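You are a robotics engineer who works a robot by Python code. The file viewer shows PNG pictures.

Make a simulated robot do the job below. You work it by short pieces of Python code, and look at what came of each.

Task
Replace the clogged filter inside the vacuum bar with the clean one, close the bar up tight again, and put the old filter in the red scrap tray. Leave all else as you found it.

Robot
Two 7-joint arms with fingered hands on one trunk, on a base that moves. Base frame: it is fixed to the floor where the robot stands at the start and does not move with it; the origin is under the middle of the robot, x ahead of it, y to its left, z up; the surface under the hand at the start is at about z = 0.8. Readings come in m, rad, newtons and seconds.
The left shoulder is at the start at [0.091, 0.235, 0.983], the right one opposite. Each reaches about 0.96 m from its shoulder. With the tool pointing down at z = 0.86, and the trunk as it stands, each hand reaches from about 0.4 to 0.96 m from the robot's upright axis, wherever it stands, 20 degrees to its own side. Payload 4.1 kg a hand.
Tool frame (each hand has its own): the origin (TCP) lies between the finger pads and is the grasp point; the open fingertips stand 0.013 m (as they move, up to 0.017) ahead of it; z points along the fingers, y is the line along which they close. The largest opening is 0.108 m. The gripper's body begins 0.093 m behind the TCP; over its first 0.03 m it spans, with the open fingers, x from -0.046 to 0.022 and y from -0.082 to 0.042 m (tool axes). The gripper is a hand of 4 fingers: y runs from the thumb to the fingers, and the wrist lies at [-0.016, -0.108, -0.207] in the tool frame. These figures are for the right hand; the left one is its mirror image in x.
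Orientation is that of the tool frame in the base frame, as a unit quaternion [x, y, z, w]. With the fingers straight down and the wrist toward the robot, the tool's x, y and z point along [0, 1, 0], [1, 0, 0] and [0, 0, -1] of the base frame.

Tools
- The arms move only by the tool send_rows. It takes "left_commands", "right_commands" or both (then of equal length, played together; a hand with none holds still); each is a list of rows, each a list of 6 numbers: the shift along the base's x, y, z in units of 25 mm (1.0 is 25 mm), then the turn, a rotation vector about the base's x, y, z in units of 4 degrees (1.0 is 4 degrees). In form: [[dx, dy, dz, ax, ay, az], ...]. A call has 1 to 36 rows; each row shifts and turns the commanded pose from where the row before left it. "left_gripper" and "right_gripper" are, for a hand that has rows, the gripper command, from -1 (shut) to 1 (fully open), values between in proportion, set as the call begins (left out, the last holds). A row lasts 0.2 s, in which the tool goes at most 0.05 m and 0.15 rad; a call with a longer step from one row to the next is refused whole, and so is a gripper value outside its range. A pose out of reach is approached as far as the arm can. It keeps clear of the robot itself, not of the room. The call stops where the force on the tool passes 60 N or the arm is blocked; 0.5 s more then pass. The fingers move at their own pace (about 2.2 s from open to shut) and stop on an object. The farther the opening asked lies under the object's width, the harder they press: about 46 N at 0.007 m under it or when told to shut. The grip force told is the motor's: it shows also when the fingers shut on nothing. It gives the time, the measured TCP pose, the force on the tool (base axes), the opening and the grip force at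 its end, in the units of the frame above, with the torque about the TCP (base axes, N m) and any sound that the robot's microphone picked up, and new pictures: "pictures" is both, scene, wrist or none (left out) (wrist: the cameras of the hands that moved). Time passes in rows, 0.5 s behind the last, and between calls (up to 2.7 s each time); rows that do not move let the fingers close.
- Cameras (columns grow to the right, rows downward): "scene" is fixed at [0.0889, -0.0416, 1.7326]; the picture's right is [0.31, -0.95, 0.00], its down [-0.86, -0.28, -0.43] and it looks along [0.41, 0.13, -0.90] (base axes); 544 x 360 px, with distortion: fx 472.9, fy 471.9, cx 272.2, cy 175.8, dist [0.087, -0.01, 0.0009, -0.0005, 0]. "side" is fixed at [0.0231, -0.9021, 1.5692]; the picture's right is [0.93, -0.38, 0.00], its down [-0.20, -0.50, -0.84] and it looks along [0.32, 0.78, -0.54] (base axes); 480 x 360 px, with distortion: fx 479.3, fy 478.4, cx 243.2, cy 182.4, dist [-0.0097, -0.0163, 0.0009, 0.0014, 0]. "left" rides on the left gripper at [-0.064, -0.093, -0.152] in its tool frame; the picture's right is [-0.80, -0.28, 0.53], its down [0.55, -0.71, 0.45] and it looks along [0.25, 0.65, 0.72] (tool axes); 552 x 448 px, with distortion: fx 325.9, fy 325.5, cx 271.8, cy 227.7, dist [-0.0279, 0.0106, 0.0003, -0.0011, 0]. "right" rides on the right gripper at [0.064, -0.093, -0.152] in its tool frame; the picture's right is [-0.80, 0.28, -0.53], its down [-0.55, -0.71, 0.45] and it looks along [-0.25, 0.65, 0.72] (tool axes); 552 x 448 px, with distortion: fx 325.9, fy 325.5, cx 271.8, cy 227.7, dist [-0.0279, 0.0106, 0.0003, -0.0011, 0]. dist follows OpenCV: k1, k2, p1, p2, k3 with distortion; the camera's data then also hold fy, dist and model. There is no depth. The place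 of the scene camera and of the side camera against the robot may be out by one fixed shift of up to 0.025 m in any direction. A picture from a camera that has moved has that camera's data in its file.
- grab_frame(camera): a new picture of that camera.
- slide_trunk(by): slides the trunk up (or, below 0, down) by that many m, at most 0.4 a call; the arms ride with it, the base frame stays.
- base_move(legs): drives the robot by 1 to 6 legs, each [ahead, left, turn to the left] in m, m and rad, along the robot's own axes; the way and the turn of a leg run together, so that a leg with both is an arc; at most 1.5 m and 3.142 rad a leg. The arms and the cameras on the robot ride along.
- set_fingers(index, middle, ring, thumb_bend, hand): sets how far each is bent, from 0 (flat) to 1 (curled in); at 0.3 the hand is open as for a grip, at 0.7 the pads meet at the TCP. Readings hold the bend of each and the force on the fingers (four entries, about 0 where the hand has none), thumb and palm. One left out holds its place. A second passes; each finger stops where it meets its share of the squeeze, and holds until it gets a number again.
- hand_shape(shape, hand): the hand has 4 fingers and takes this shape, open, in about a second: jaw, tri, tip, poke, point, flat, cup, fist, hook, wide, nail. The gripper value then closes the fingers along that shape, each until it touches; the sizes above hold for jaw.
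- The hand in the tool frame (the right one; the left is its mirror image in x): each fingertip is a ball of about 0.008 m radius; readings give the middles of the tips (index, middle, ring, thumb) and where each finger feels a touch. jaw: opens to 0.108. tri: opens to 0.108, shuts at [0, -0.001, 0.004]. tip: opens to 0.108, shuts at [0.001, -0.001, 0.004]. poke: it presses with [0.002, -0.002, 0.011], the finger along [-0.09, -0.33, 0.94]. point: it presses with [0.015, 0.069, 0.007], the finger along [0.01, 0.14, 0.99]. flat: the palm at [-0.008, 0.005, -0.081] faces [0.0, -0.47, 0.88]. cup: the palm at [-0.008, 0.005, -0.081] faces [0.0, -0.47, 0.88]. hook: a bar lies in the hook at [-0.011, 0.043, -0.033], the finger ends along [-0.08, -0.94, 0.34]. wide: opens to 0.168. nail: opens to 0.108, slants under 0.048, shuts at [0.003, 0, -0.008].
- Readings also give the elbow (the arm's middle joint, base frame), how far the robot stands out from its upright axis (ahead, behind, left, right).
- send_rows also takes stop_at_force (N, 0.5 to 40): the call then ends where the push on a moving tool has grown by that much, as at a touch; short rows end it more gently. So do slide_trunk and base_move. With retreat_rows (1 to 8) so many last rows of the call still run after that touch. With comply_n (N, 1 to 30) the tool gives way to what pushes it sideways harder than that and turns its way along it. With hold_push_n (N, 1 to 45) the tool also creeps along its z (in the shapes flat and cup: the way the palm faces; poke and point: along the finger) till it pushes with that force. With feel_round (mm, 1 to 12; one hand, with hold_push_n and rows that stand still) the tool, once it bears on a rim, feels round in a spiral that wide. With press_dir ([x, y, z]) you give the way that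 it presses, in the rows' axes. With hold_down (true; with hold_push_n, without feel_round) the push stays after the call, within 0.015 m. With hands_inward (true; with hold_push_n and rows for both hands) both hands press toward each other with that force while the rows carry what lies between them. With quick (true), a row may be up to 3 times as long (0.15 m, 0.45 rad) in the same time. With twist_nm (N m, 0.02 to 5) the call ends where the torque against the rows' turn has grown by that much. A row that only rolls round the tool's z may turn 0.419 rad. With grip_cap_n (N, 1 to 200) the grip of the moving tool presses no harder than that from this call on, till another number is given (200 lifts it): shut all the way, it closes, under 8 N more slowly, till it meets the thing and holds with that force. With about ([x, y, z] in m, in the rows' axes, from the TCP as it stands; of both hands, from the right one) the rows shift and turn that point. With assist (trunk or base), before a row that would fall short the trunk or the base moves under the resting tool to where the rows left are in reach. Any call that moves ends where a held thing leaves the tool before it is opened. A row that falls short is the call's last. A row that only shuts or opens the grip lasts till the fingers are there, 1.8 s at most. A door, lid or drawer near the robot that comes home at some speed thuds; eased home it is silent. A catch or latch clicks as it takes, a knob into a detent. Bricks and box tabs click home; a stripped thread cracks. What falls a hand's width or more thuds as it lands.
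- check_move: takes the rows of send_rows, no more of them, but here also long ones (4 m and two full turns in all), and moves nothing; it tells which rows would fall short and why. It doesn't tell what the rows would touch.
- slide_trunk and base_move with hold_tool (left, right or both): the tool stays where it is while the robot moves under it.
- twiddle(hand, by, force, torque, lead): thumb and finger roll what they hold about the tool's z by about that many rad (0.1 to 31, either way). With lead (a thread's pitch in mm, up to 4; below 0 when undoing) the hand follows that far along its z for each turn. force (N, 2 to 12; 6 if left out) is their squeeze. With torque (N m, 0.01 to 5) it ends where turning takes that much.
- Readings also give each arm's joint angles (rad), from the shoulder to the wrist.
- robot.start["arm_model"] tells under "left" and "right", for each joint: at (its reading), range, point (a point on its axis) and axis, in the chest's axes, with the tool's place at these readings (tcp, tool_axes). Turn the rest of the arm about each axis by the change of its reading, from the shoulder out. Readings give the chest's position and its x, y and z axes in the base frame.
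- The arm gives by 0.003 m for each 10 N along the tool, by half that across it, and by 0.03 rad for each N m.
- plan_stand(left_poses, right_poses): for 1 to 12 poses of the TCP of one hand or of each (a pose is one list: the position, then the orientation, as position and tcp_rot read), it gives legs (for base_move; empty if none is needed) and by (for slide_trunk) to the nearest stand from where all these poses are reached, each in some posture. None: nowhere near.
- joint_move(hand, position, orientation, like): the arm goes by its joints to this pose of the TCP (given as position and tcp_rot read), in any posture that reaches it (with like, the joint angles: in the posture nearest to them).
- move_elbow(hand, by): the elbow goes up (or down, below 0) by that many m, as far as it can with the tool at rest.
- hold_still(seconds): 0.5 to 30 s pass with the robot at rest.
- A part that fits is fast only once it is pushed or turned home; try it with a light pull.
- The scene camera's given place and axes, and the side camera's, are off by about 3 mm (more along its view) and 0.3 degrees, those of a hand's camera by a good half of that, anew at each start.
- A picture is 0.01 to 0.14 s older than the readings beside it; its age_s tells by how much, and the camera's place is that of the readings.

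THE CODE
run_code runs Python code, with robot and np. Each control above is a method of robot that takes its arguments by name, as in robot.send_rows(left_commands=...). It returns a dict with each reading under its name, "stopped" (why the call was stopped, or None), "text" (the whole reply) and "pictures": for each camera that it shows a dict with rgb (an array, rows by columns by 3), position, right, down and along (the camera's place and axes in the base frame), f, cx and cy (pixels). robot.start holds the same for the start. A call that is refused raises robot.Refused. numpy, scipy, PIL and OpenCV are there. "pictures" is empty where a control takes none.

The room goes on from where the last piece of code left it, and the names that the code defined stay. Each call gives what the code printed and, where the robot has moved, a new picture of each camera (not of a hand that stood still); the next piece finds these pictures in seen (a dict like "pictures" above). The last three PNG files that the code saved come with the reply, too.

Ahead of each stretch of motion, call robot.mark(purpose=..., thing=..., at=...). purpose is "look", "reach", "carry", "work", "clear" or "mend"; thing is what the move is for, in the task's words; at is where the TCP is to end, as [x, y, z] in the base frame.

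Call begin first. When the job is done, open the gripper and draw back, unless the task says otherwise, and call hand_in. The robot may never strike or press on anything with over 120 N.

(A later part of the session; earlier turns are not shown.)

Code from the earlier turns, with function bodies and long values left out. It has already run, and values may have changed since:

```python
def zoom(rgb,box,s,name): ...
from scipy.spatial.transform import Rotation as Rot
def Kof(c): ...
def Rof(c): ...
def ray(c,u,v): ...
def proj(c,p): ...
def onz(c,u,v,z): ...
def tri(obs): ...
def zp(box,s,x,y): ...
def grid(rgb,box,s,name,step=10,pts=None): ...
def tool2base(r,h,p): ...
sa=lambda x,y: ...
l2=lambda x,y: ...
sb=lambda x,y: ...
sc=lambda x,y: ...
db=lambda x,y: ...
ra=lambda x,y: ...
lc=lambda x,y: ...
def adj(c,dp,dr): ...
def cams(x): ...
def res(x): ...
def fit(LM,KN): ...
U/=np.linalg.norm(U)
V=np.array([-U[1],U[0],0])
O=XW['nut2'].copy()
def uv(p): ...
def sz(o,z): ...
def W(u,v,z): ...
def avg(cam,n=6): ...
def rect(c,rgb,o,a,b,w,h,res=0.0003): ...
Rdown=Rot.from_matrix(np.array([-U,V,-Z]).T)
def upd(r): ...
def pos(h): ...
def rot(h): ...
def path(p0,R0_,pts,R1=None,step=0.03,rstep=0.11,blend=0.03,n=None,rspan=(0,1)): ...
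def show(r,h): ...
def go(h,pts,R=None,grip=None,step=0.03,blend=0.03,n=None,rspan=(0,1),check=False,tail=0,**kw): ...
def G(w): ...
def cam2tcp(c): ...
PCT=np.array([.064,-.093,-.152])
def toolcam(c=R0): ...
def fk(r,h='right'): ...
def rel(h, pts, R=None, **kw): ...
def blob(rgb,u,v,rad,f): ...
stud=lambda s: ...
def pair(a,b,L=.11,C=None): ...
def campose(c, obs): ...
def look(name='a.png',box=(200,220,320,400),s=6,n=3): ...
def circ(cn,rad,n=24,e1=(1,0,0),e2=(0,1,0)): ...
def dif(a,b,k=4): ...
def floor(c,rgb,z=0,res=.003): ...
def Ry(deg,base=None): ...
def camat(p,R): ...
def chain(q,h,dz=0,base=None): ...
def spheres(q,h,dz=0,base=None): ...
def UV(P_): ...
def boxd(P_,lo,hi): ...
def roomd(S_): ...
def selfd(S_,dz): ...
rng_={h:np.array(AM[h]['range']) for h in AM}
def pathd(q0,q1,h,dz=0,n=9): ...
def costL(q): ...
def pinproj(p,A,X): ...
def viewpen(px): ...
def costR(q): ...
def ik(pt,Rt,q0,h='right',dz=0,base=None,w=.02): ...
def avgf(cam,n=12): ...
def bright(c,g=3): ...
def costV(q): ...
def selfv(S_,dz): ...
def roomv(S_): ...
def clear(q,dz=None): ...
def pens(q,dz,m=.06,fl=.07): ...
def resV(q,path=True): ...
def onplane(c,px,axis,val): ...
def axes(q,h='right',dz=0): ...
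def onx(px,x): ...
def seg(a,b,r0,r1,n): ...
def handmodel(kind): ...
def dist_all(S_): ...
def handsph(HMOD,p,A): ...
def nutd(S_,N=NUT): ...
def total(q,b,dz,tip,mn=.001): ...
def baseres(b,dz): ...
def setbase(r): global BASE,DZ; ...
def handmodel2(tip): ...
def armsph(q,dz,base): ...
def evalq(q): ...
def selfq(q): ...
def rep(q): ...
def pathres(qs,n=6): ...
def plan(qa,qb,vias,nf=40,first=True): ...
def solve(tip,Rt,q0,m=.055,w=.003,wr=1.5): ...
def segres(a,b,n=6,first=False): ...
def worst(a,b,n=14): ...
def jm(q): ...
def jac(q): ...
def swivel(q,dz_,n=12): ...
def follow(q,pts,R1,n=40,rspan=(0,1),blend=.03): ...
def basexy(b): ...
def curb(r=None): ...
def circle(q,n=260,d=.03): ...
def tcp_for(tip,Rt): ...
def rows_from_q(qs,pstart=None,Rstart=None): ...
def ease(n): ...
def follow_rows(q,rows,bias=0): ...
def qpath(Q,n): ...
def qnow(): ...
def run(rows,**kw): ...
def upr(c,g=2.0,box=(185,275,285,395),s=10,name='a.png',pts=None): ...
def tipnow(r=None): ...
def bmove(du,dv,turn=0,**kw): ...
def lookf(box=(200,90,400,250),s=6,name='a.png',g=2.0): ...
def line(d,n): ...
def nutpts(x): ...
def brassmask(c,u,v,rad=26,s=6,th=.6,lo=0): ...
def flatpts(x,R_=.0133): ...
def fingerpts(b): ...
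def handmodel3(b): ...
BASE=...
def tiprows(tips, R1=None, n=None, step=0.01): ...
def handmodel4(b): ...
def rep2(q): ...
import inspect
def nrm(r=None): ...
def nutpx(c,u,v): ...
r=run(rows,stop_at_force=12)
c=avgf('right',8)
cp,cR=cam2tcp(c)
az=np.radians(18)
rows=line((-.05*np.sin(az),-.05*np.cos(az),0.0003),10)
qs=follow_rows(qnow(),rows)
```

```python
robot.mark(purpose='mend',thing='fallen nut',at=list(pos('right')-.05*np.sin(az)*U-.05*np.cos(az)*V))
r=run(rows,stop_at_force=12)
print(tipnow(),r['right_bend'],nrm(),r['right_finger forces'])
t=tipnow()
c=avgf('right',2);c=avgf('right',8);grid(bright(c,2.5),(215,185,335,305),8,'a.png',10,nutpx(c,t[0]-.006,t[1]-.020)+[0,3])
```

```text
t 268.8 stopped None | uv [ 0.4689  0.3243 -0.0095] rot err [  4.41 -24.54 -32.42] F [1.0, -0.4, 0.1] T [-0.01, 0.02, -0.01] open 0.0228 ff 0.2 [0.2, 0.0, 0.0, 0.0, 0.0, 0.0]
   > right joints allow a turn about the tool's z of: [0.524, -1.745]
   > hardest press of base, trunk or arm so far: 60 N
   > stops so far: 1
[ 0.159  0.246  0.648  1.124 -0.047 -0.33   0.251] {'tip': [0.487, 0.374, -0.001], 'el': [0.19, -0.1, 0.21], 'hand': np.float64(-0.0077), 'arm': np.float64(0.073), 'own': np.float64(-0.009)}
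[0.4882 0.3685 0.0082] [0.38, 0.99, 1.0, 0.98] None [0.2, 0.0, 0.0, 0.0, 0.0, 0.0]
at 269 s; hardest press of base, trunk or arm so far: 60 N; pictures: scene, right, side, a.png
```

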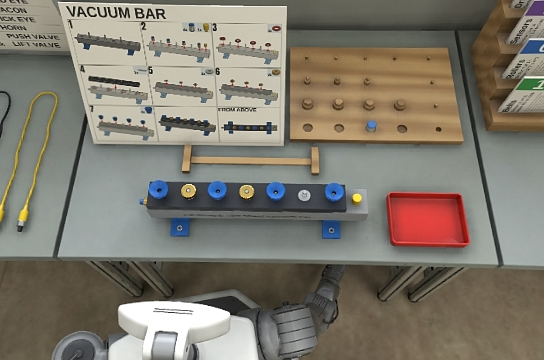

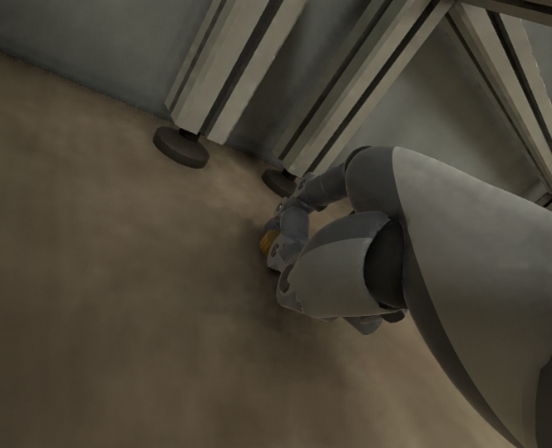

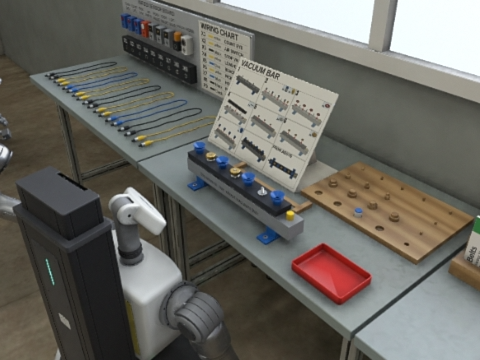

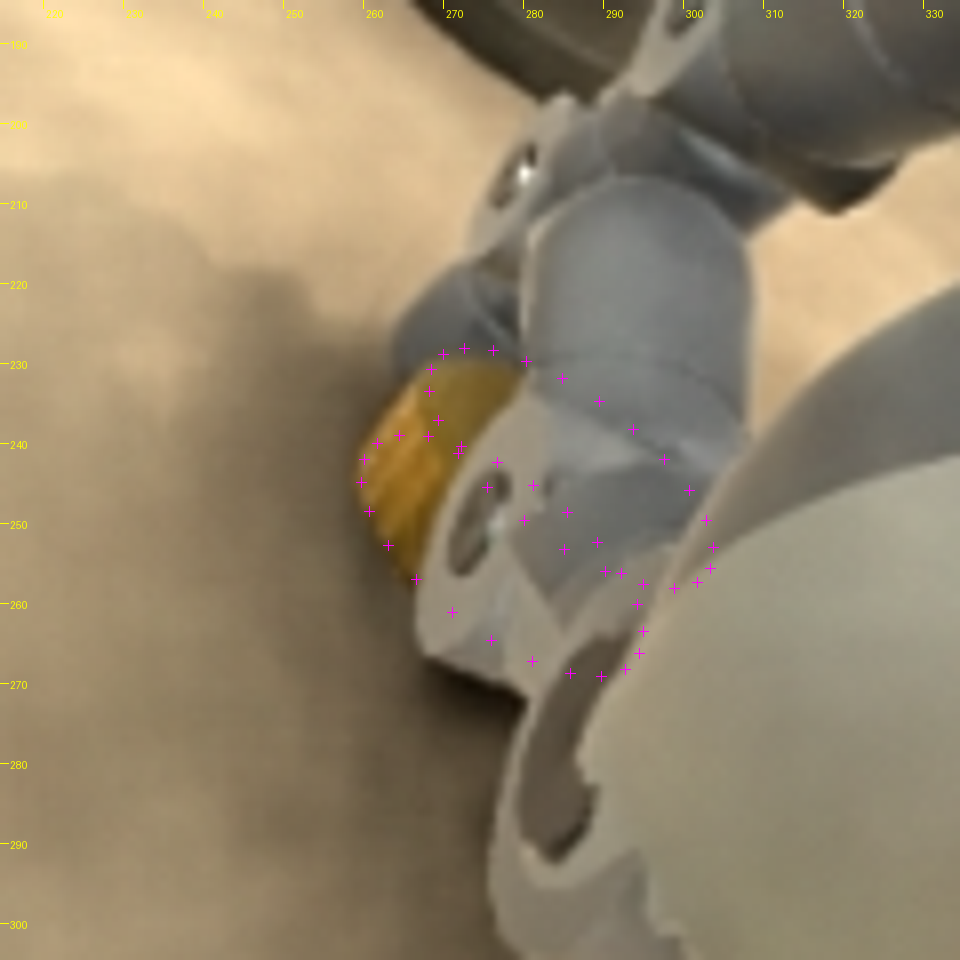

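```python
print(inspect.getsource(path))
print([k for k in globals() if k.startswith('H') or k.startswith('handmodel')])
def jawmodel():
    H=[]
    for x in(.009,-.01,-.028):
        H+=seg((x,.04,.004),(x,.048,-.03),.007,.01,3)+seg((x,.048,-.035),(x,.022,-.083),.0105,.013,4)
    H+=seg((-.005,-.04,.002),(0,-.045,-.04),.008,.014,3)+seg((.002,-.04,-.068),(-.002,-.035,-.10),.019,.022,3)
    for x in(.003,-.03): H+=seg((x,.008,-.092),(x*.7-.005,-.05,-.14),.021,.024,4)
    H+=seg((-.016,-.07,-.157),(-.016,-.122,-.225),.043,.047,3)
    H+=[np.r_[PCT,.024],np.r_[.035,-.09,-.165,.015]]
    return np.array(H)
B0=BASE
b=curb()
for L,a_ in[(.16,25),(.2,25)]:
    d=-L*np.array([np.sin(np.radians(a_)),np.cos(np.radians(a_))])
    BASE=basexy([b[0]+d[0],b[1]+d[1],b[2]]);n_=np.array([.482,.348])+d
    print('nut',n_,rep(qnow()))
    HMOD=jawmodel()
    for yaw in(-30,-40,-50):
        qs=follow(qnow(),[W(n_[0]-.02,n_[1]-.025,.03),W(n_[0],n_[1],.035),W(n_[0],n_[1],.012)],Ry(yaw,Rdown),n=24,rspan=(0.1,.8))
        print(yaw)
        for q in qs[::6]: print('  ',q.round(2),rep(q),dist_all(evalq(q)[1])[-5:].round(3))
BASE=B0
```

```text
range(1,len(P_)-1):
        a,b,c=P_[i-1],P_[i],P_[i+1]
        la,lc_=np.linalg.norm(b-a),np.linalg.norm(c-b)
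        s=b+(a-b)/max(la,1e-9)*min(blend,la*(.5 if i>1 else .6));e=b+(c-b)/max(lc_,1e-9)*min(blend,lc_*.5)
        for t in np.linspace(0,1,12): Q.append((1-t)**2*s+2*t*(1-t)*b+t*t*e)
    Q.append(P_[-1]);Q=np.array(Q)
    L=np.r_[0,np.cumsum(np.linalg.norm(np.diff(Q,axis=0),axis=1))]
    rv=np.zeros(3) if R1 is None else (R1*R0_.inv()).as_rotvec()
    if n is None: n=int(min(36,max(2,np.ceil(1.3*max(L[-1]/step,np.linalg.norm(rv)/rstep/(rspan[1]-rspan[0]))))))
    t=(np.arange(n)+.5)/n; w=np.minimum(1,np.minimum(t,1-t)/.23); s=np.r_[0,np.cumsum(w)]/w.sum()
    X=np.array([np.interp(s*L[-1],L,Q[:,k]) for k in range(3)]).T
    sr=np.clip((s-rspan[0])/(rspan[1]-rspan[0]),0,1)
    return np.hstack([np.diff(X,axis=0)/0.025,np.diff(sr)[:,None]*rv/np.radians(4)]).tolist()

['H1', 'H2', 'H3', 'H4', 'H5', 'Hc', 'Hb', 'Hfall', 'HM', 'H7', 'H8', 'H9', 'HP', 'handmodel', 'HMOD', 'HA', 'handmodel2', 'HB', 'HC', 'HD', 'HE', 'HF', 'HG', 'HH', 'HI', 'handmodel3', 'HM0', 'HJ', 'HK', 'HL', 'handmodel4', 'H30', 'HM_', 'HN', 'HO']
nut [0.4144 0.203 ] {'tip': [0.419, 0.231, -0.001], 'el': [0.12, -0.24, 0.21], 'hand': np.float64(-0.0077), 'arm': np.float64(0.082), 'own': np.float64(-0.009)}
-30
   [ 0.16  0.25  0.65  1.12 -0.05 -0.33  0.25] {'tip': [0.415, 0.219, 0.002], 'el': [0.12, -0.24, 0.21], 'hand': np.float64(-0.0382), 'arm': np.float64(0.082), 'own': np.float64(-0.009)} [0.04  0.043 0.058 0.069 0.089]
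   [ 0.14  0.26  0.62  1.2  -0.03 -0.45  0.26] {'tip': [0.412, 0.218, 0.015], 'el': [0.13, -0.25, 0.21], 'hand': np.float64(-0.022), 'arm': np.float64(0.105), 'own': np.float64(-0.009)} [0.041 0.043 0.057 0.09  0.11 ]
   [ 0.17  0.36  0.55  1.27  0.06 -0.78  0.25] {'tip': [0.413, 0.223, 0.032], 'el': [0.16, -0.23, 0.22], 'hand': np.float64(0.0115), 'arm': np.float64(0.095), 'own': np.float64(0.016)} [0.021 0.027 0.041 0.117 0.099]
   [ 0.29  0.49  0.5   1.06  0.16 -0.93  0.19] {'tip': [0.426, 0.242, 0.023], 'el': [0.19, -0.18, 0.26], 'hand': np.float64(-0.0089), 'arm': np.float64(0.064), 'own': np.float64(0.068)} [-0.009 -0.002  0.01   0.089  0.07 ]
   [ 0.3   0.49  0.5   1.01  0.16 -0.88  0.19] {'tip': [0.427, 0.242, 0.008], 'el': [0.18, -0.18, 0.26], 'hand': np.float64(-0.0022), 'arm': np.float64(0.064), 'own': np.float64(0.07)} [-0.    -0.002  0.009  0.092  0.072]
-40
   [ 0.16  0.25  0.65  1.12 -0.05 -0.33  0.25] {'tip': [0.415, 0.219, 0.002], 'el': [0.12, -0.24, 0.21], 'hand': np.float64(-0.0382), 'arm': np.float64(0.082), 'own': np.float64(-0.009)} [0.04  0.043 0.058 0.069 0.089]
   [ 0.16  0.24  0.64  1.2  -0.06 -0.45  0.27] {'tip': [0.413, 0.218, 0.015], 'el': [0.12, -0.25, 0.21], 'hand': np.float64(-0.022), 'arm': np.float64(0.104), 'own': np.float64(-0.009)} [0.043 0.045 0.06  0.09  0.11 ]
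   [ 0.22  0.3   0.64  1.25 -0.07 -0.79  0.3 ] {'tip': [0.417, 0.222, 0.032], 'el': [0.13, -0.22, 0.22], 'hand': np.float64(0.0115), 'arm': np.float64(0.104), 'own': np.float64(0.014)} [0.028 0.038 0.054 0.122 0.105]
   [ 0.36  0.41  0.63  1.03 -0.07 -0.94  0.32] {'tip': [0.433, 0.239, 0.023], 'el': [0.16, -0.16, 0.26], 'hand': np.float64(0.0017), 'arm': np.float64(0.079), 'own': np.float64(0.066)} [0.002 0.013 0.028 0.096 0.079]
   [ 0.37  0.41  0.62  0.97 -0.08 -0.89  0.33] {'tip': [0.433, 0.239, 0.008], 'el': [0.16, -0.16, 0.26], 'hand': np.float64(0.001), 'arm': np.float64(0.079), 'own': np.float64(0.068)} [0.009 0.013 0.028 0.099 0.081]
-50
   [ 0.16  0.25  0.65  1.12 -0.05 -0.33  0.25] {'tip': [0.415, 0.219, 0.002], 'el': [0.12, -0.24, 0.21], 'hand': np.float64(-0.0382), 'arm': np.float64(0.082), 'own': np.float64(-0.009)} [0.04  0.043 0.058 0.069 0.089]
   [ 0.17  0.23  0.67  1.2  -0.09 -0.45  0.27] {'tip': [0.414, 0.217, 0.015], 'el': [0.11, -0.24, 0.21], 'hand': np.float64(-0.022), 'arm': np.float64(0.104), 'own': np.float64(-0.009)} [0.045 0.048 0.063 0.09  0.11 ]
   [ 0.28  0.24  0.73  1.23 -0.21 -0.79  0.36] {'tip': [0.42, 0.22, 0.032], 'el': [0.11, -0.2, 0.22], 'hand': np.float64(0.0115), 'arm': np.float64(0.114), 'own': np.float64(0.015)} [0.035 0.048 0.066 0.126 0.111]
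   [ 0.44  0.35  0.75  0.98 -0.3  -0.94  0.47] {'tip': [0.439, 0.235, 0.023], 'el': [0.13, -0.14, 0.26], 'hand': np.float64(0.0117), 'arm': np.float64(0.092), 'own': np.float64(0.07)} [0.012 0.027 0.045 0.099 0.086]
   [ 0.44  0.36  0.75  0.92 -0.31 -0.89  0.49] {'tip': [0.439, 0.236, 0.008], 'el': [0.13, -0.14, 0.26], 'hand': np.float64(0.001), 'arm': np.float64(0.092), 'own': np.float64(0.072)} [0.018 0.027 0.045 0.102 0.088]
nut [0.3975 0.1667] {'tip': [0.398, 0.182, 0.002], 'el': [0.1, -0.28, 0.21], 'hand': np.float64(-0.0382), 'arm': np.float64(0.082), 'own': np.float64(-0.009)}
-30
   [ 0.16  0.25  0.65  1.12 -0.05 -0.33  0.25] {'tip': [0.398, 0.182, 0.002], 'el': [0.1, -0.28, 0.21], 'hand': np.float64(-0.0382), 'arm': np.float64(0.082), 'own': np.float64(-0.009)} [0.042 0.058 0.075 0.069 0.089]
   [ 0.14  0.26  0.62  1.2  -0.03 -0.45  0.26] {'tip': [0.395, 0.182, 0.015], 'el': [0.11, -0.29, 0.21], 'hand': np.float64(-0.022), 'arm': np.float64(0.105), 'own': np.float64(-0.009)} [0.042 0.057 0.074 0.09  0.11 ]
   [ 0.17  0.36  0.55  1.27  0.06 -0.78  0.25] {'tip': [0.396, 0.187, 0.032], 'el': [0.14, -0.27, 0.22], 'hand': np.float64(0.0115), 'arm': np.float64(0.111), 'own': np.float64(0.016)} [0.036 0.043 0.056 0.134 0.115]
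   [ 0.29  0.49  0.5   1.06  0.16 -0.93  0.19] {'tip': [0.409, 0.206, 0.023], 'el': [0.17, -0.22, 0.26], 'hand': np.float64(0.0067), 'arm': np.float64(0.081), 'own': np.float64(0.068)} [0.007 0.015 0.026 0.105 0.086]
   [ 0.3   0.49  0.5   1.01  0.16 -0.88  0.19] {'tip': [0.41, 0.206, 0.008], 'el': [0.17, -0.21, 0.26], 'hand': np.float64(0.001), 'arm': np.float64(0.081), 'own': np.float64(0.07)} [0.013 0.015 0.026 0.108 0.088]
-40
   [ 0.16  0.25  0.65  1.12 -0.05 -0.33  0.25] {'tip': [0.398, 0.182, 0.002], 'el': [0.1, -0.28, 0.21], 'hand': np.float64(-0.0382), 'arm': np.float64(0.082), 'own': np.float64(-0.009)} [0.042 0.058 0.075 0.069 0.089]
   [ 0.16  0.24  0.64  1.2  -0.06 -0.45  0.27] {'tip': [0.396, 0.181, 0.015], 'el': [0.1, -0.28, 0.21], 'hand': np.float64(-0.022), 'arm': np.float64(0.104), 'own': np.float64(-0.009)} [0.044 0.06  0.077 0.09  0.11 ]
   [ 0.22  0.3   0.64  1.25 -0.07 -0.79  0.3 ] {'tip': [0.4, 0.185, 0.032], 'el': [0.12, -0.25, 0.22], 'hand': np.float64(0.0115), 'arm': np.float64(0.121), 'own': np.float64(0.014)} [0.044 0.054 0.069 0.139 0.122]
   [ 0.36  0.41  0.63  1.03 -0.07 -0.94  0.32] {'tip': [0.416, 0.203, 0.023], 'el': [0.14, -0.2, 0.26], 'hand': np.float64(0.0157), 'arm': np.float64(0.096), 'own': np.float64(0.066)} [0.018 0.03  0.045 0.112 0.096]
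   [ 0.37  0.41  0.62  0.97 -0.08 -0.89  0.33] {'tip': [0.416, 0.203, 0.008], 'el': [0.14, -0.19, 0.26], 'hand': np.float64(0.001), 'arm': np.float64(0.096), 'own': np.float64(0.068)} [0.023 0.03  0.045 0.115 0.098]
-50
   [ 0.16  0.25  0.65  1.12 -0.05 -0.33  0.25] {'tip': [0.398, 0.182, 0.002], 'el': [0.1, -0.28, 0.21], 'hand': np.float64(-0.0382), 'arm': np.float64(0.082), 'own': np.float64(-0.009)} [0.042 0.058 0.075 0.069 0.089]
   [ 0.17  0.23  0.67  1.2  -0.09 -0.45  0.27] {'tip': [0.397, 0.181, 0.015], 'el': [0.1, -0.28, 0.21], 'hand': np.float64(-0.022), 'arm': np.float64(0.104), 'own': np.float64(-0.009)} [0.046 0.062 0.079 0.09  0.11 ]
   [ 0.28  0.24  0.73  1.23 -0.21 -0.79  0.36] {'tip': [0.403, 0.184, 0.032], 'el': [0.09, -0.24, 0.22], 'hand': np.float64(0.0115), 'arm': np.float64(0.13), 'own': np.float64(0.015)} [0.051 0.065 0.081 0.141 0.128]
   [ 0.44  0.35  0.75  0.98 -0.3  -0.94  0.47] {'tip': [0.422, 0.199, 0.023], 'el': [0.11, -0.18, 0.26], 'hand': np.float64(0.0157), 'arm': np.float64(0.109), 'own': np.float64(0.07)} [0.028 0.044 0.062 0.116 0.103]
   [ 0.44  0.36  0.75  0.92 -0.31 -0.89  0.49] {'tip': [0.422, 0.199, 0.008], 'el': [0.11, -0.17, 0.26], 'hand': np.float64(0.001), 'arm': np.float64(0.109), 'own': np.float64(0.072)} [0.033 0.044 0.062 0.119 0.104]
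at 269 s; hardest press of base, trunk or arm so far: 60 N; pictures: none, as the robot has not moved
```

```python
HMOD=handmodel4(.38)
a_=np.radians(24);d=-.09*np.array([np.sin(a_),np.cos(a_)])
robot.mark(purpose='mend',thing='fallen nut',at=list(pos('right')+2.2*(d[0]*U+d[1]*V)))
r=bmove(d[0],d[1],0,stop_at_force=15)
t=tipnow()
c=avgf('right',2);c=avgf('right',8);grid(bright(c,2.5),(215,185,335,305),8,'a.png',10,nutpx(c,t[0]-.006,t[1]-.020)+[0,3])
```

```text
t 274.4 stopped None | uv [ 0.4346  0.2389 -0.0094] rot err [  4.41 -24.54 -32.58] F [-0.3, -0.3, 0.5] T [0.01, 0.0, -0.01] open 0.0228 ff 0.1 [0.0, 0.0, 0.0, 0.1, 0.0, 0.0]
   > hardest press of base, trunk or arm so far: 60 N
   > stops so far: 1
base [-0.1599 -0.4096  0.1833] tip [0.454  0.283  0.0083] {'tip': [0.453, 0.29, -0.0], 'el': [0.15, -0.19, 0.21], 'hand': np.float64(-0.0073), 'arm': np.float64(0.081), 'own': np.float64(-0.009)}
at 274 s; hardest press of base, trunk or arm so far: 60 N; pictures: scene, right, left, side, a.png
```

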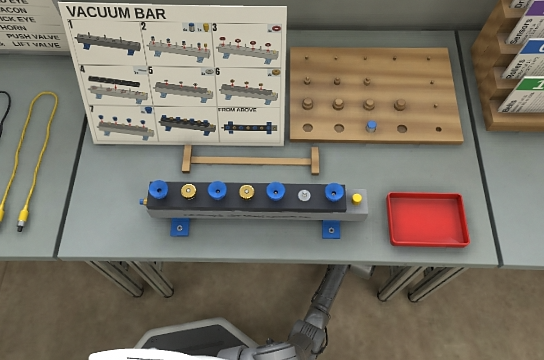

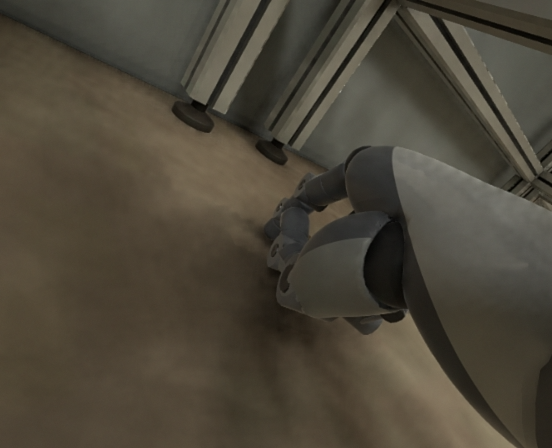

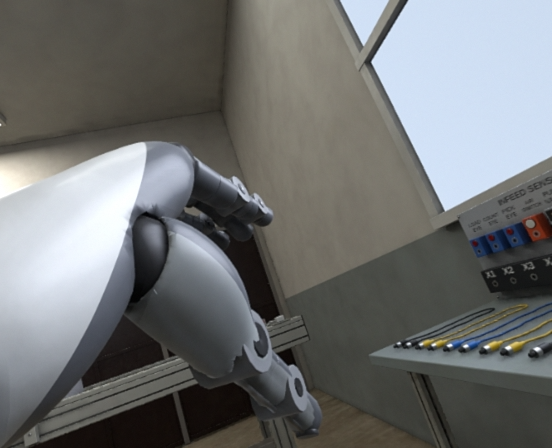

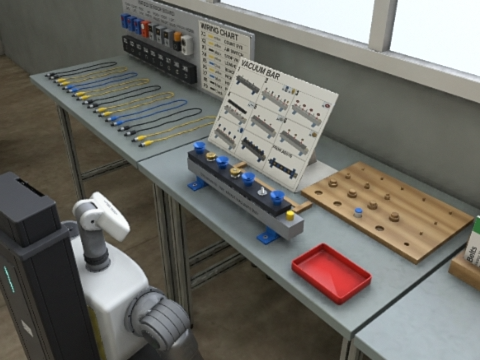

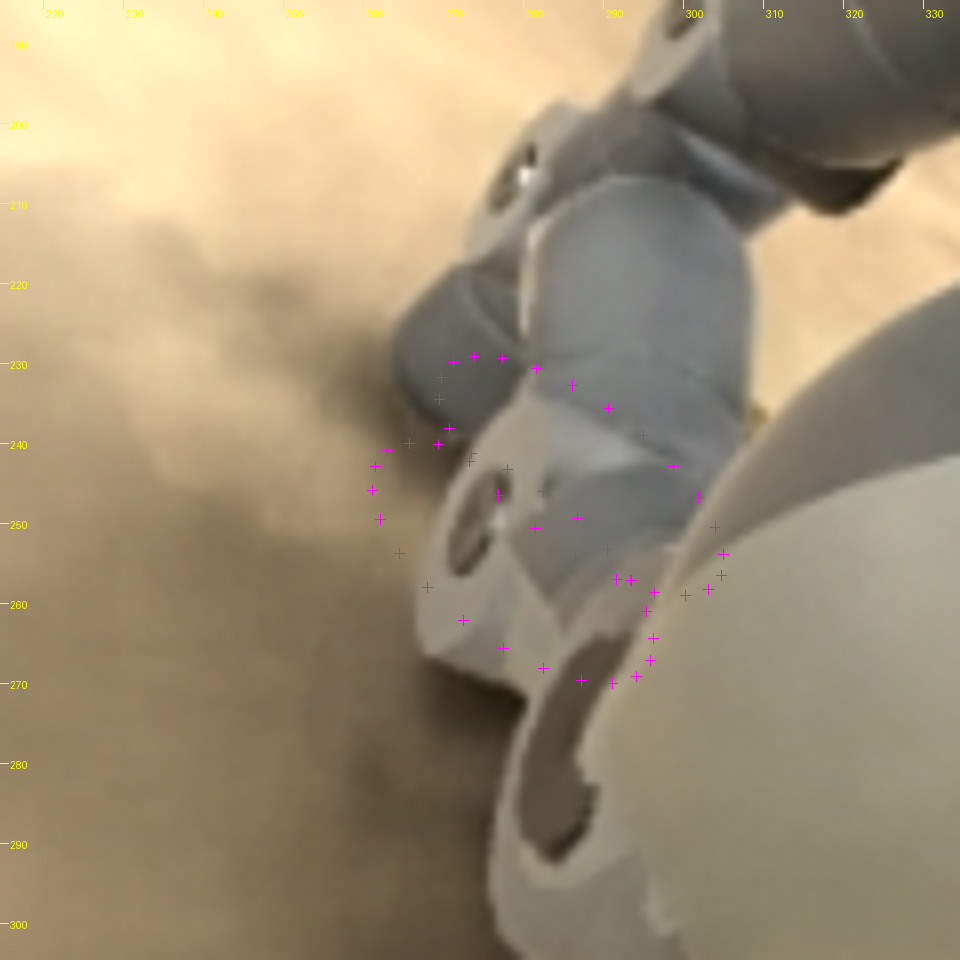

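```python
for px in [(309,236),(297,243)]: print(px,uv(onz(c,px[0],px[1]-3,.0135)))
HMOD=jawmodel()
n_=np.array([.469,.273])
def Rg(yaw,lean=0,tilt=0): return Ry(yaw,Rdown)*Rot.from_euler('y',-lean,degrees=True)*Rot.from_euler('x',-tilt,degrees=True)
print(uv(O+Rg(0,10).apply([0,0,-1])),uv(O+Rg(0,0,10).apply([0,0,-1])))
for yaw in(-50,-60,-70,-80):
  for lean,tilt in[(0,0),(0,6),(10,0),(10,6),(20,0),(20,5)]:
    qs=follow(qnow(),[W(n_[0]-.04,n_[1]-.03,.03),W(n_[0]-.01,n_[1]-.01,.03),W(n_[0],n_[1],.012)],Rg(yaw,lean,tilt),n=24,rspan=(0.1,.8))
    q=qs[-1];S=evalq(q)
    print(yaw,lean,tilt,q.round(2),rep(q)['arm'],rep(q)['own'],dist_all(S[1])[-5:].round(3),np.linalg.norm(S[2][7]-W(n_[0],n_[1],.012)).round(3))
```

```text
(309, 236) [0.4792 0.2779 0.0135]
(297, 243) [0.4586 0.2659 0.0135]
[-0.1736  0.      0.9848] [-0.     -0.1736  0.9848]
-50 0 0 [ 0.48  0.43  0.74  0.78 -0.3  -0.83  0.5 ] 0.038 0.096 [-0.012 -0.028 -0.01   0.052  0.036] 0.0
-50 0 6 [ 0.46  0.36  0.79  0.84 -0.41 -0.73  0.52] 0.054 0.078 [-0.003 -0.012  0.008  0.067  0.052] 0.0
-50 10 0 [ 0.55  0.43  0.73  0.65 -0.54 -0.84  0.59] 0.06 0.111 [-0.009 -0.006  0.015  0.072  0.056] 0.0
-50 10 6 [ 0.51  0.36  0.79  0.73 -0.66 -0.75  0.62] 0.075 0.089 [0.004 0.008 0.031 0.087 0.071] 0.0
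-50 20 0 [ 0.62  0.46  0.69  0.45 -0.78 -0.84  0.72] 0.082 0.131 [0.005 0.015 0.04  0.094 0.077] 0.0
-50 20 5 [ 0.57  0.4   0.75  0.56 -0.88 -0.79  0.73] 0.093 0.109 [0.015 0.026 0.052 0.101 0.089] 0.0
-60 0 0 [ 0.55  0.4   0.85  0.7  -0.54 -0.83  0.7 ] 0.049 0.106 [-0.011 -0.016  0.005  0.052  0.04 ] 0.0
-60 0 6 [ 0.54  0.34  0.92  0.75 -0.7  -0.73  0.75] 0.068 0.088 [0.001 0.002 0.024 0.068 0.057] 0.0
-60 10 0 [ 0.62  0.44  0.81  0.51 -0.75 -0.86  0.82] 0.067 0.129 [-0.006  0.001  0.024  0.069  0.056] 0.0
-60 10 6 [ 0.58  0.37  0.88  0.6  -0.9  -0.78  0.86] 0.084 0.106 [0.008 0.017 0.043 0.085 0.073] 0.0
-60 20 0 [ 0.76  0.56  0.69  0.09 -0.96 -0.83  1.07] 0.083 0.16 [0.006 0.017 0.044 0.089 0.074] 0.0
-60 20 5 [ 0.66  0.45  0.8   0.34 -1.06 -0.84  1.01] 0.097 0.135 [0.018 0.031 0.058 0.101 0.087] 0.0
-70 0 0 [ 0.61  0.4   0.95  0.6  -0.77 -0.84  0.93] 0.059 0.119 [-0.009 -0.006  0.016  0.049  0.041] 0.0
-70 0 6 [ 0.6   0.34  1.02  0.65 -0.96 -0.76  1.01] 0.079 0.103 [0.006 0.013 0.038 0.067 0.059] 0.0
-70 10 0 [ 0.7   0.49  0.87  0.31 -0.94 -0.88  1.09] 0.071 0.146 [-0.004  0.005  0.03   0.063  0.053] 0.0
-70 10 6 [ 0.66  0.41  0.95  0.43 -1.11 -0.84  1.13] 0.09 0.128 [0.011 0.023 0.05  0.081 0.071] 0.0
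-70 20 0 [ 0.77  0.67 -1.21  0.18  0.86 -1.    1.33] 0.085 0.155 [0.004 0.021 0.048 0.079 0.068] 0.009
-70 20 5 [ 0.8   0.64  1.06  0.03 -1.54 -0.88  1.44] 0.046 0.177 [-0.043 -0.011  0.026  0.015  0.017] 0.094
-80 0 0 [ 0.68  0.43  1.03  0.47 -0.98 -0.87  1.18] 0.066 0.132 [-0.006  0.001  0.024  0.043  0.039] 0.0
-80 0 6 [ 0.66  0.37  1.1   0.51 -1.18 -0.81  1.28] 0.087 0.12 [0.01  0.02  0.047 0.062 0.058] 0.0
-80 10 0 [ 0.81  0.67  1.18  0.03 -1.46 -0.88  1.52] 0.025 0.183 [-0.061 -0.034  0.007 -0.019 -0.013] 0.09
-80 10 6 [ 0.77  0.56  0.96  0.04 -1.3  -0.89  1.51] 0.092 0.161 [0.013 0.026 0.053 0.073 0.066] 0.0
-80 20 0 [0.91 0.97 1.55 0.03 1.41 1.59 3.  ] 0.029 0.225 [ 0.014  0.035  0.06  -0.008  0.019] 0.259
-80 20 5 [ 0.62  0.85  2.57  0.03  2.26 -1.48  1.39] -0.038 0.179 [-0.006 -0.01  -0.048 -0.023 -0.028] 0.419
at 274 s; hardest press of base, trunk or arm so far: 60 N; pictures: none, as the robot has not moved
```

```python
HMOD=handmodel4(.38)
for yaw,tilt in[(-45,24),(-50,22),(-55,22),(-55,26)]:
    f=np.array([np.sin(np.radians(-yaw)),np.cos(np.radians(-yaw))])
    tg=np.r_[n_-.018*f,.03]
    p0=uv(pos('right'))
    qs=follow(qnow(),[W(p0[0]-.004,p0[1]-.002,.02),W(*tg)],Rg(yaw,0,tilt),n=12,rspan=(0.3,1),blend=.015)
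    print(yaw,tilt,tg)
    for q in qs[::3]: print('  ',q.round(2),rep(q),dist_all(evalq(q)[1])[-5:].round(3))
```

```text
-45 24 [0.4563 0.2603 0.03  ]
   [ 0.16  0.25  0.65  1.12 -0.04 -0.33  0.25] {'tip': [0.453, 0.29, -0.0], 'el': [0.15, -0.19, 0.21], 'hand': np.float64(-0.0073), 'arm': np.float64(0.081), 'own': np.float64(-0.009)} [0.057 0.045 0.036 0.068 0.088]
   [ 0.15  0.24  0.64  1.17 -0.04 -0.37  0.26] {'tip': [0.452, 0.29, 0.011], 'el': [0.15, -0.19, 0.21], 'hand': np.float64(0.004), 'arm': np.float64(0.092), 'own': np.float64(-0.012)} [0.053 0.044 0.036 0.079 0.099]
   [ 0.19  0.19  0.72  1.23 -0.18 -0.44  0.29] {'tip': [0.456, 0.29, 0.031], 'el': [0.13, -0.18, 0.21], 'hand': np.float64(0.0239), 'arm': np.float64(0.098), 'own': np.float64(-0.013)} [0.039 0.037 0.045 0.098 0.105]
   [ 0.32  0.16  0.88  1.14 -0.41 -0.42  0.34] {'tip': [0.475, 0.3, 0.039], 'el': [0.11, -0.14, 0.22], 'hand': np.float64(0.0317), 'arm': np.float64(0.099), 'own': np.float64(0.006)} [0.032 0.036 0.051 0.105 0.1  ]
   [ 0.4   0.15  0.98  1.08 -0.57 -0.39  0.39] {'tip': [0.485, 0.306, 0.042], 'el': [0.1, -0.11, 0.23], 'hand': np.float64(0.0286), 'arm': np.float64(0.099), 'own': np.float64(0.021)} [0.029 0.035 0.053 0.107 0.097]
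-50 22 [0.4552 0.2614 0.03  ]
   [ 0.16  0.25  0.65  1.12 -0.04 -0.33  0.25] {'tip': [0.453, 0.29, -0.0], 'el': [0.15, -0.19, 0.21], 'hand': np.float64(-0.0073), 'arm': np.float64(0.081), 'own': np.float64(-0.009)} [0.057 0.045 0.036 0.068 0.088]
   [ 0.15  0.24  0.64  1.17 -0.04 -0.37  0.26] {'tip': [0.452, 0.29, 0.011], 'el': [0.15, -0.19, 0.21], 'hand': np.float64(0.004), 'arm': np.float64(0.092), 'own': np.float64(-0.012)} [0.053 0.044 0.036 0.079 0.099]
   [ 0.21  0.18  0.75  1.22 -0.21 -0.45  0.3 ] {'tip': [0.457, 0.29, 0.03], 'el': [0.13, -0.17, 0.21], 'hand': np.float64(0.0233), 'arm': np.float64(0.1), 'own': np.float64(-0.012)} [0.039 0.038 0.048 0.1   0.105]
   [ 0.38  0.13  0.96  1.12 -0.53 -0.44  0.4 ] {'tip': [0.477, 0.3, 0.037], 'el': [0.1, -0.12, 0.22], 'hand': np.float64(0.0304), 'arm': np.float64(0.104), 'own': np.float64(0.014)} [0.033 0.04  0.058 0.109 0.101]
   [ 0.47  0.13  1.09  1.03 -0.76 -0.41  0.5 ] {'tip': [0.489, 0.305, 0.04], 'el': [0.09, -0.09, 0.24], 'hand': np.float64(0.0298), 'arm': np.float64(0.105), 'own': np.float64(0.032)} [0.03  0.041 0.062 0.111 0.099]
-55 22 [0.4543 0.2627 0.03  ]
   [ 0.16  0.25  0.65  1.12 -0.04 -0.33  0.25] {'tip': [0.453, 0.29, -0.0], 'el': [0.15, -0.19, 0.21], 'hand': np.float64(-0.0073), 'arm': np.float64(0.081), 'own': np.float64(-0.009)} [0.057 0.045 0.036 0.068 0.088]
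   [ 0.15  0.24  0.64  1.17 -0.04 -0.37  0.26] {'tip': [0.452, 0.29, 0.011], 'el': [0.15, -0.19, 0.21], 'hand': np.float64(0.0041), 'arm': np.float64(0.092), 'own': np.float64(-0.012)} [0.053 0.044 0.036 0.079 0.099]
   [ 0.24  0.16  0.78  1.22 -0.26 -0.45  0.31] {'tip': [0.458, 0.289, 0.03], 'el': [0.12, -0.17, 0.21], 'hand': np.float64(0.0234), 'arm': np.float64(0.103), 'own': np.float64(-0.011)} [0.041 0.041 0.052 0.1   0.107]
   [ 0.45  0.1   1.07  1.08 -0.69 -0.41  0.46] {'tip': [0.48, 0.298, 0.037], 'el': [0.08, -0.1, 0.23], 'hand': np.float64(0.0304), 'arm': np.float64(0.112), 'own': np.float64(0.022)} [0.037 0.048 0.068 0.109 0.106]
   [ 0.56  0.11  1.25  0.98 -1.04 -0.37  0.67] {'tip': [0.491, 0.303, 0.04], 'el': [0.07, -0.07, 0.25], 'hand': np.float64(0.0329), 'arm': np.float64(0.11), 'own': np.float64(0.045)} [0.036 0.051 0.074 0.112 0.104]
-55 26 [0.4543 0.2627 0.03  ]
   [ 0.16  0.25  0.65  1.12 -0.04 -0.33  0.25] {'tip': [0.453, 0.29, -0.0], 'el': [0.15, -0.19, 0.21], 'hand': np.float64(-0.0073), 'arm': np.float64(0.081), 'own': np.float64(-0.009)} [0.057 0.045 0.036 0.068 0.088]
   [ 0.15  0.24  0.64  1.17 -0.04 -0.37  0.26] {'tip': [0.452, 0.29, 0.011], 'el': [0.15, -0.19, 0.21], 'hand': np.float64(0.0041), 'arm': np.float64(0.092), 'own': np.float64(-0.012)} [0.053 0.044 0.036 0.079 0.099]
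   [ 0.24  0.15  0.8   1.21 -0.28 -0.42  0.3 ] {'tip': [0.458, 0.289, 0.031], 'el': [0.11, -0.17, 0.21], 'hand': np.float64(0.0244), 'arm': np.float64(0.106), 'own': np.float64(-0.012)} [0.044 0.045 0.055 0.097 0.11 ]
   [ 0.49  0.07  1.18  1.07 -0.77 -0.31  0.44] {'tip': [0.479, 0.298, 0.04], 'el': [0.07, -0.09, 0.24], 'hand': np.float64(0.0332), 'arm': np.float64(0.106), 'own': np.float64(0.024)} [0.045 0.056 0.076 0.101 0.114]
   [ 0.7   0.08  1.63  0.95 -1.42 -0.11  0.71] {'tip': [0.491, 0.303, 0.044], 'el': [0.05, -0.03, 0.28], 'hand': np.float64(0.0367), 'arm': np.float64(0.094), 'own': np.float64(0.06)} [0.047 0.062 0.085 0.102 0.115]
at 274 s; hardest press of base, trunk or arm so far: 60 N; pictures: none, as the robot has not moved
```

```python
yaw,tilt=-50,22
f=np.array([np.sin(np.radians(-yaw)),np.cos(np.radians(-yaw))])
tg=np.r_[n_-.018*f,.034]
p0=uv(pos('right'))
rows=path(pos('right'),rot('right'),[W(p0[0]-.004,p0[1]-.002,.022),W(*tg)],Rg(yaw,0,tilt),n=12,rspan=(0.3,1),blend=.015)
ck=robot.check_move(right_commands=rows)['text'];print(ck[:200])
if ck.startswith('every row'):
    robot.mark(purpose='mend',thing='fallen nut',at=list(W(*tg)))
    r=run(rows,stop_at_force=12)
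    if r['stopped'] is None:
        r=upd(robot.set_fingers(middle=.38,ring=.38,hand='right'));show(r,'right');print(r['right_bend'],r['right_fingertips'])
    c=avgf('right',2);c=avgf('right',8);grid(bright(c,2.5),(185,185,345,345),6,'a.png',10,nutpx(c,*n_)+[0,3])
```

```text
every row is in reach
right fingertips at the last pose, as now bent (base frame): [[0.835, -0.258, 0.049], [0.758, -0.231, 0.087], [0.746, -0.242, 0.092], [0.813, -0.241, 0.073]]
t 277.7 stopped None | uv [0.4553 0.2606 0.0345] rot err [ -3.17 -22.08 -49.3 ] F [0.1, 0.3, -0.2] T [0.02, -0.01, 0.02] open 0.0228 ff 0.0 [0.0, 0.1, 0.0, 0.0, 0.0, 0.1]
   > right joints allow a turn about the tool's z of: [1.571, -2.269]
   > hardest press of base, trunk or arm so far: 60 N
   > stops so far: 1
[ 0.464  0.138  1.063  1.038 -0.737 -0.433  0.503] {'tip': [0.49, 0.306, 0.04], 'el': [0.09, -0.09, 0.24], 'hand': np.float64(0.0274), 'arm': np.float64(0.103), 'own': np.float64(0.031)}
t 279.0 stopped None | uv [0.4553 0.2606 0.0347] rot err [ -3.15 -22.24 -49.29] F [0.2, -0.3, -1.1] T [0.01, 0.0, -0.03] open 0.0228 ff 0.1 [0.0, 0.1, 0.0, 0.0, 0.1, 0.0]
   > left_mean force: [-0.17, 0.06, 0.09]
   > right_mean force: [0.08, -0.16, -0.23]
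   > hardest press of base, trunk or arm so far: 60 N
   > stops so far: 1
[0.38, 0.7, 0.72, 0.98] [[0.0083, 0.0505, 0.004], [-0.0109, 0.0221, -0.0127], [-0.0282, 0.0161, -0.0191], [0.0111, 0.0343, -0.0291]]
at 279 s; hardest press of base, trunk or arm so far: 60 N; pictures: scene, right, side, a.png
```

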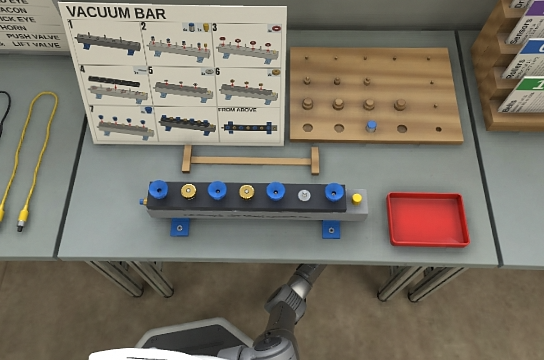

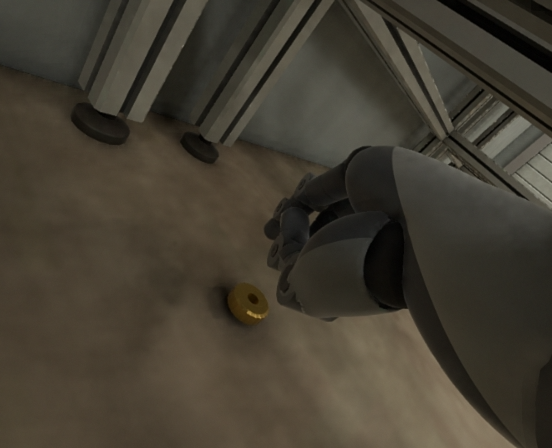

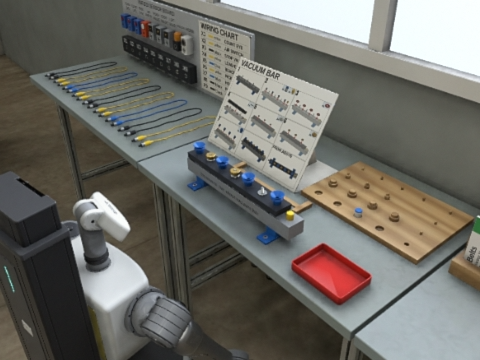

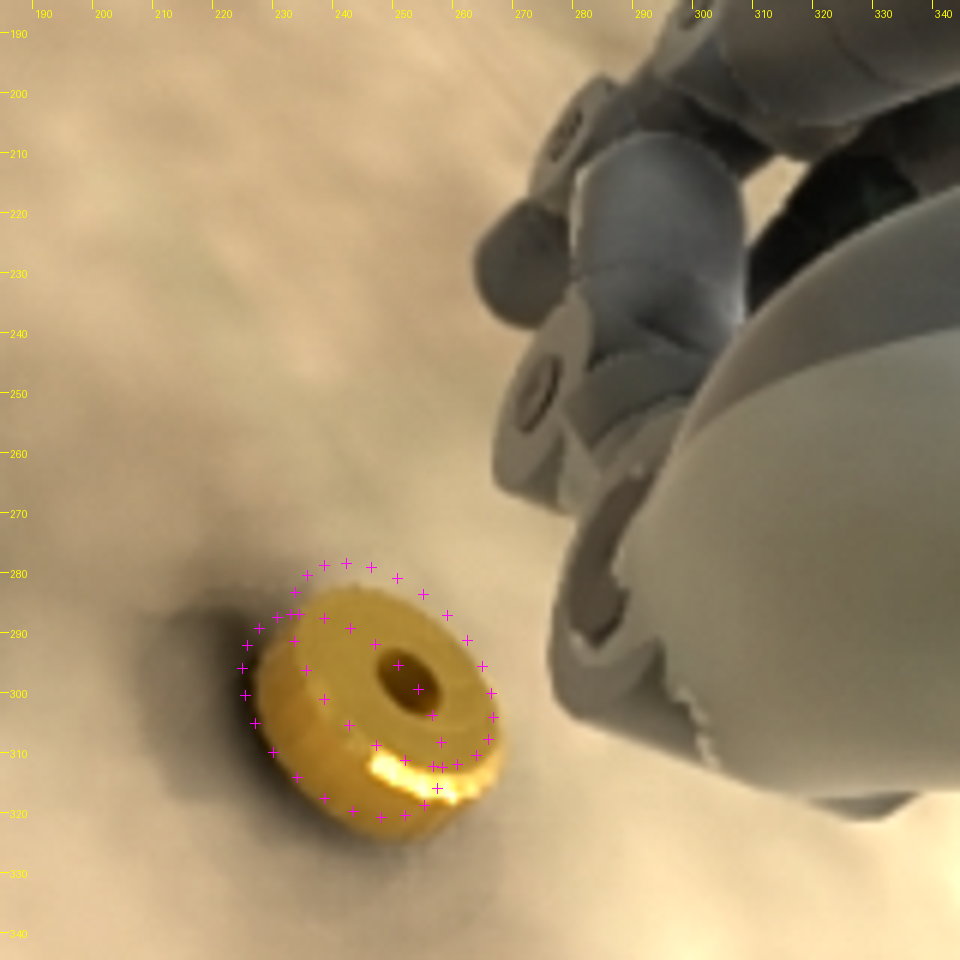

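```python
n3=uv(onz(c,252.7,298.3-3,.0135));print(n3, uv(cam2tcp(c)[0]))
r=upd(robot.set_fingers(middle=.38,ring=.38,hand='right'));show(r,'right');print(r['right_bend'],r['right_fingertips'])
print([uv(tool2base(r,'right',t)).round(4) for t in r['right_fingertips']])
```

```text
[0.469  0.2703 0.0135] [0.4549 0.261  0.0328]
t 280.1 stopped None | uv [0.4553 0.2606 0.0348] rot err [ -3.15 -22.24 -49.29] F [-1.0, -0.9, -0.1] T [-0.01, 0.0, -0.03] open 0.0225 ff 0.1 [0.0, 0.0, 0.0, 0.1, 0.1, 0.1]
   > left_mean force: [-0.02, -0.01, 0.06]
   > right_mean force: [-0.2, 0.0, 0.22]
   > hardest press of base, trunk or arm so far: 60 N
   > stops so far: 1
[0.38, 0.38, 0.39, 0.98] [[0.0083, 0.0505, 0.004], [-0.0103, 0.0512, 0.0036], [-0.0281, 0.0502, -0.0004], [0.0111, 0.0343, -0.0291]]
[array([0.487 , 0.2981, 0.0498]), array([0.4993, 0.2842, 0.0504]), array([0.5089, 0.269 , 0.0538]), array([0.4642, 0.2827, 0.0745])]
at 280 s; hardest press of base, trunk or arm so far: 60 N; pictures: scene, side
```

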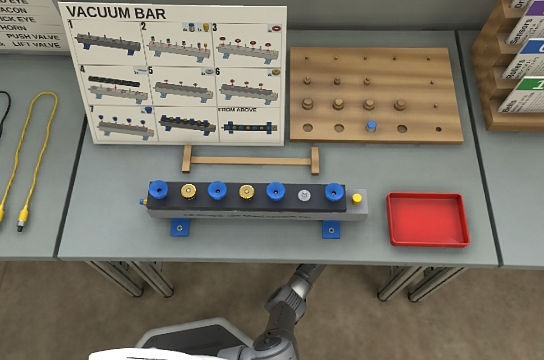

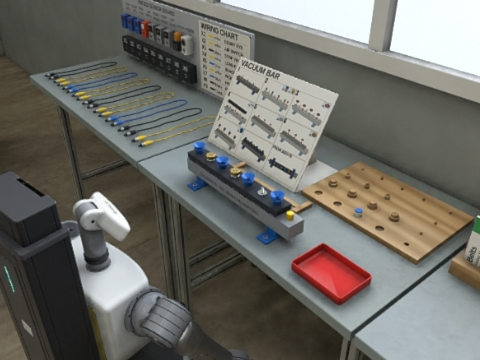

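```python
p0=uv(pos('right'))
rows=path(pos('right'),rot('right'),[W(p0[0],p0[1],p0[2]-.0405)],None,n=7)
qs=follow_rows(qnow(),rows);print(rep(qs[-1]))
robot.mark(purpose='mend',thing='fallen nut',at=list(W(p0[0]-.087,p0[1]-.075,p0[2]-.0405)))
r=run(rows,stop_at_force=8)
print([uv(tool2base(r,'right',t)).round(4) for t in r['right_fingertips']],r['right_finger forces'])
if r['stopped'] is None:
    a_=np.radians(49);d=-.115*np.array([np.sin(a_),np.cos(a_)])
    r=bmove(d[0],d[1],0,stop_at_force=15)
    print([uv(tool2base(r,'right',t)).round(4) for t in r['right_fingertips']],r['right_finger forces'])
    c=avgf('right',2);c=avgf('right',8);grid(bright(c,2.5),(185,185,345,345),6,'a.png',10)
```

```text
{'tip': [0.49, 0.306, -0.0], 'el': [0.1, -0.08, 0.25], 'hand': np.float64(-0.0073), 'arm': np.float64(0.07), 'own': np.float64(0.043)}
t 282.3 stopped None | uv [ 0.4554  0.259  -0.007 ] rot err [ -3.15 -22.24 -49.29] F [0.1, 0.4, -0.4] T [0.0, -0.04, -0.02] open 0.0226 ff 0.1 [0.1, 0.0, 0.0, 0.0, 0.1, 0.1]
   > right joints allow a turn about the tool's z of: [0.0, 0.0]
   > hardest press of base, trunk or arm so far: 60 N
   > stops so far: 1
[ 0.503  0.157  1.208  0.843 -1.016 -0.253  0.688] {'tip': [0.489, 0.306, 0.0], 'el': [0.1, -0.08, 0.25], 'hand': np.float64(-0.0069), 'arm': np.float64(0.07), 'own': np.float64(0.042)}
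[array([0.4871, 0.2965, 0.008 ]), array([0.4994, 0.2826, 0.0086]), array([0.5094, 0.2677, 0.0121]), array([0.4644, 0.281 , 0.0327])] [0.1, 0.0, 0.0, 0.0, 0.1, 0.1]
t 290.3 stopped None | uv [ 0.3654  0.1872 -0.0076] rot err [ -3.15 -22.24 -49.14] F [-0.8, -0.3, 0.6] T [0.01, 0.0, 0.0] open 0.0223 ff 0.3 [0.0, 0.1, 0.0, 0.0, 0.0, 0.1]
   > hardest press of base, trunk or arm so far: 60 N
   > stops so far: 1
base [-0.2468 -0.4803  0.1849] tip [0.3969 0.2248 0.0074] {'tip': [0.4, 0.232, -0.0], 'el': [0.01, -0.15, 0.25], 'hand': np.float64(-0.0074), 'arm': np.float64(0.07), 'own': np.float64(0.042)}
[array([0.3969, 0.2248, 0.0074]), array([0.4093, 0.2109, 0.0081]), array([0.4193, 0.1961, 0.0115]), array([0.3743, 0.2093, 0.0321])] [0.0, 0.1, 0.0, 0.0, 0.0, 0.1]
at 290 s; hardest press of base, trunk or arm so far: 60 N; pictures: scene, right, left, side, a.png
```

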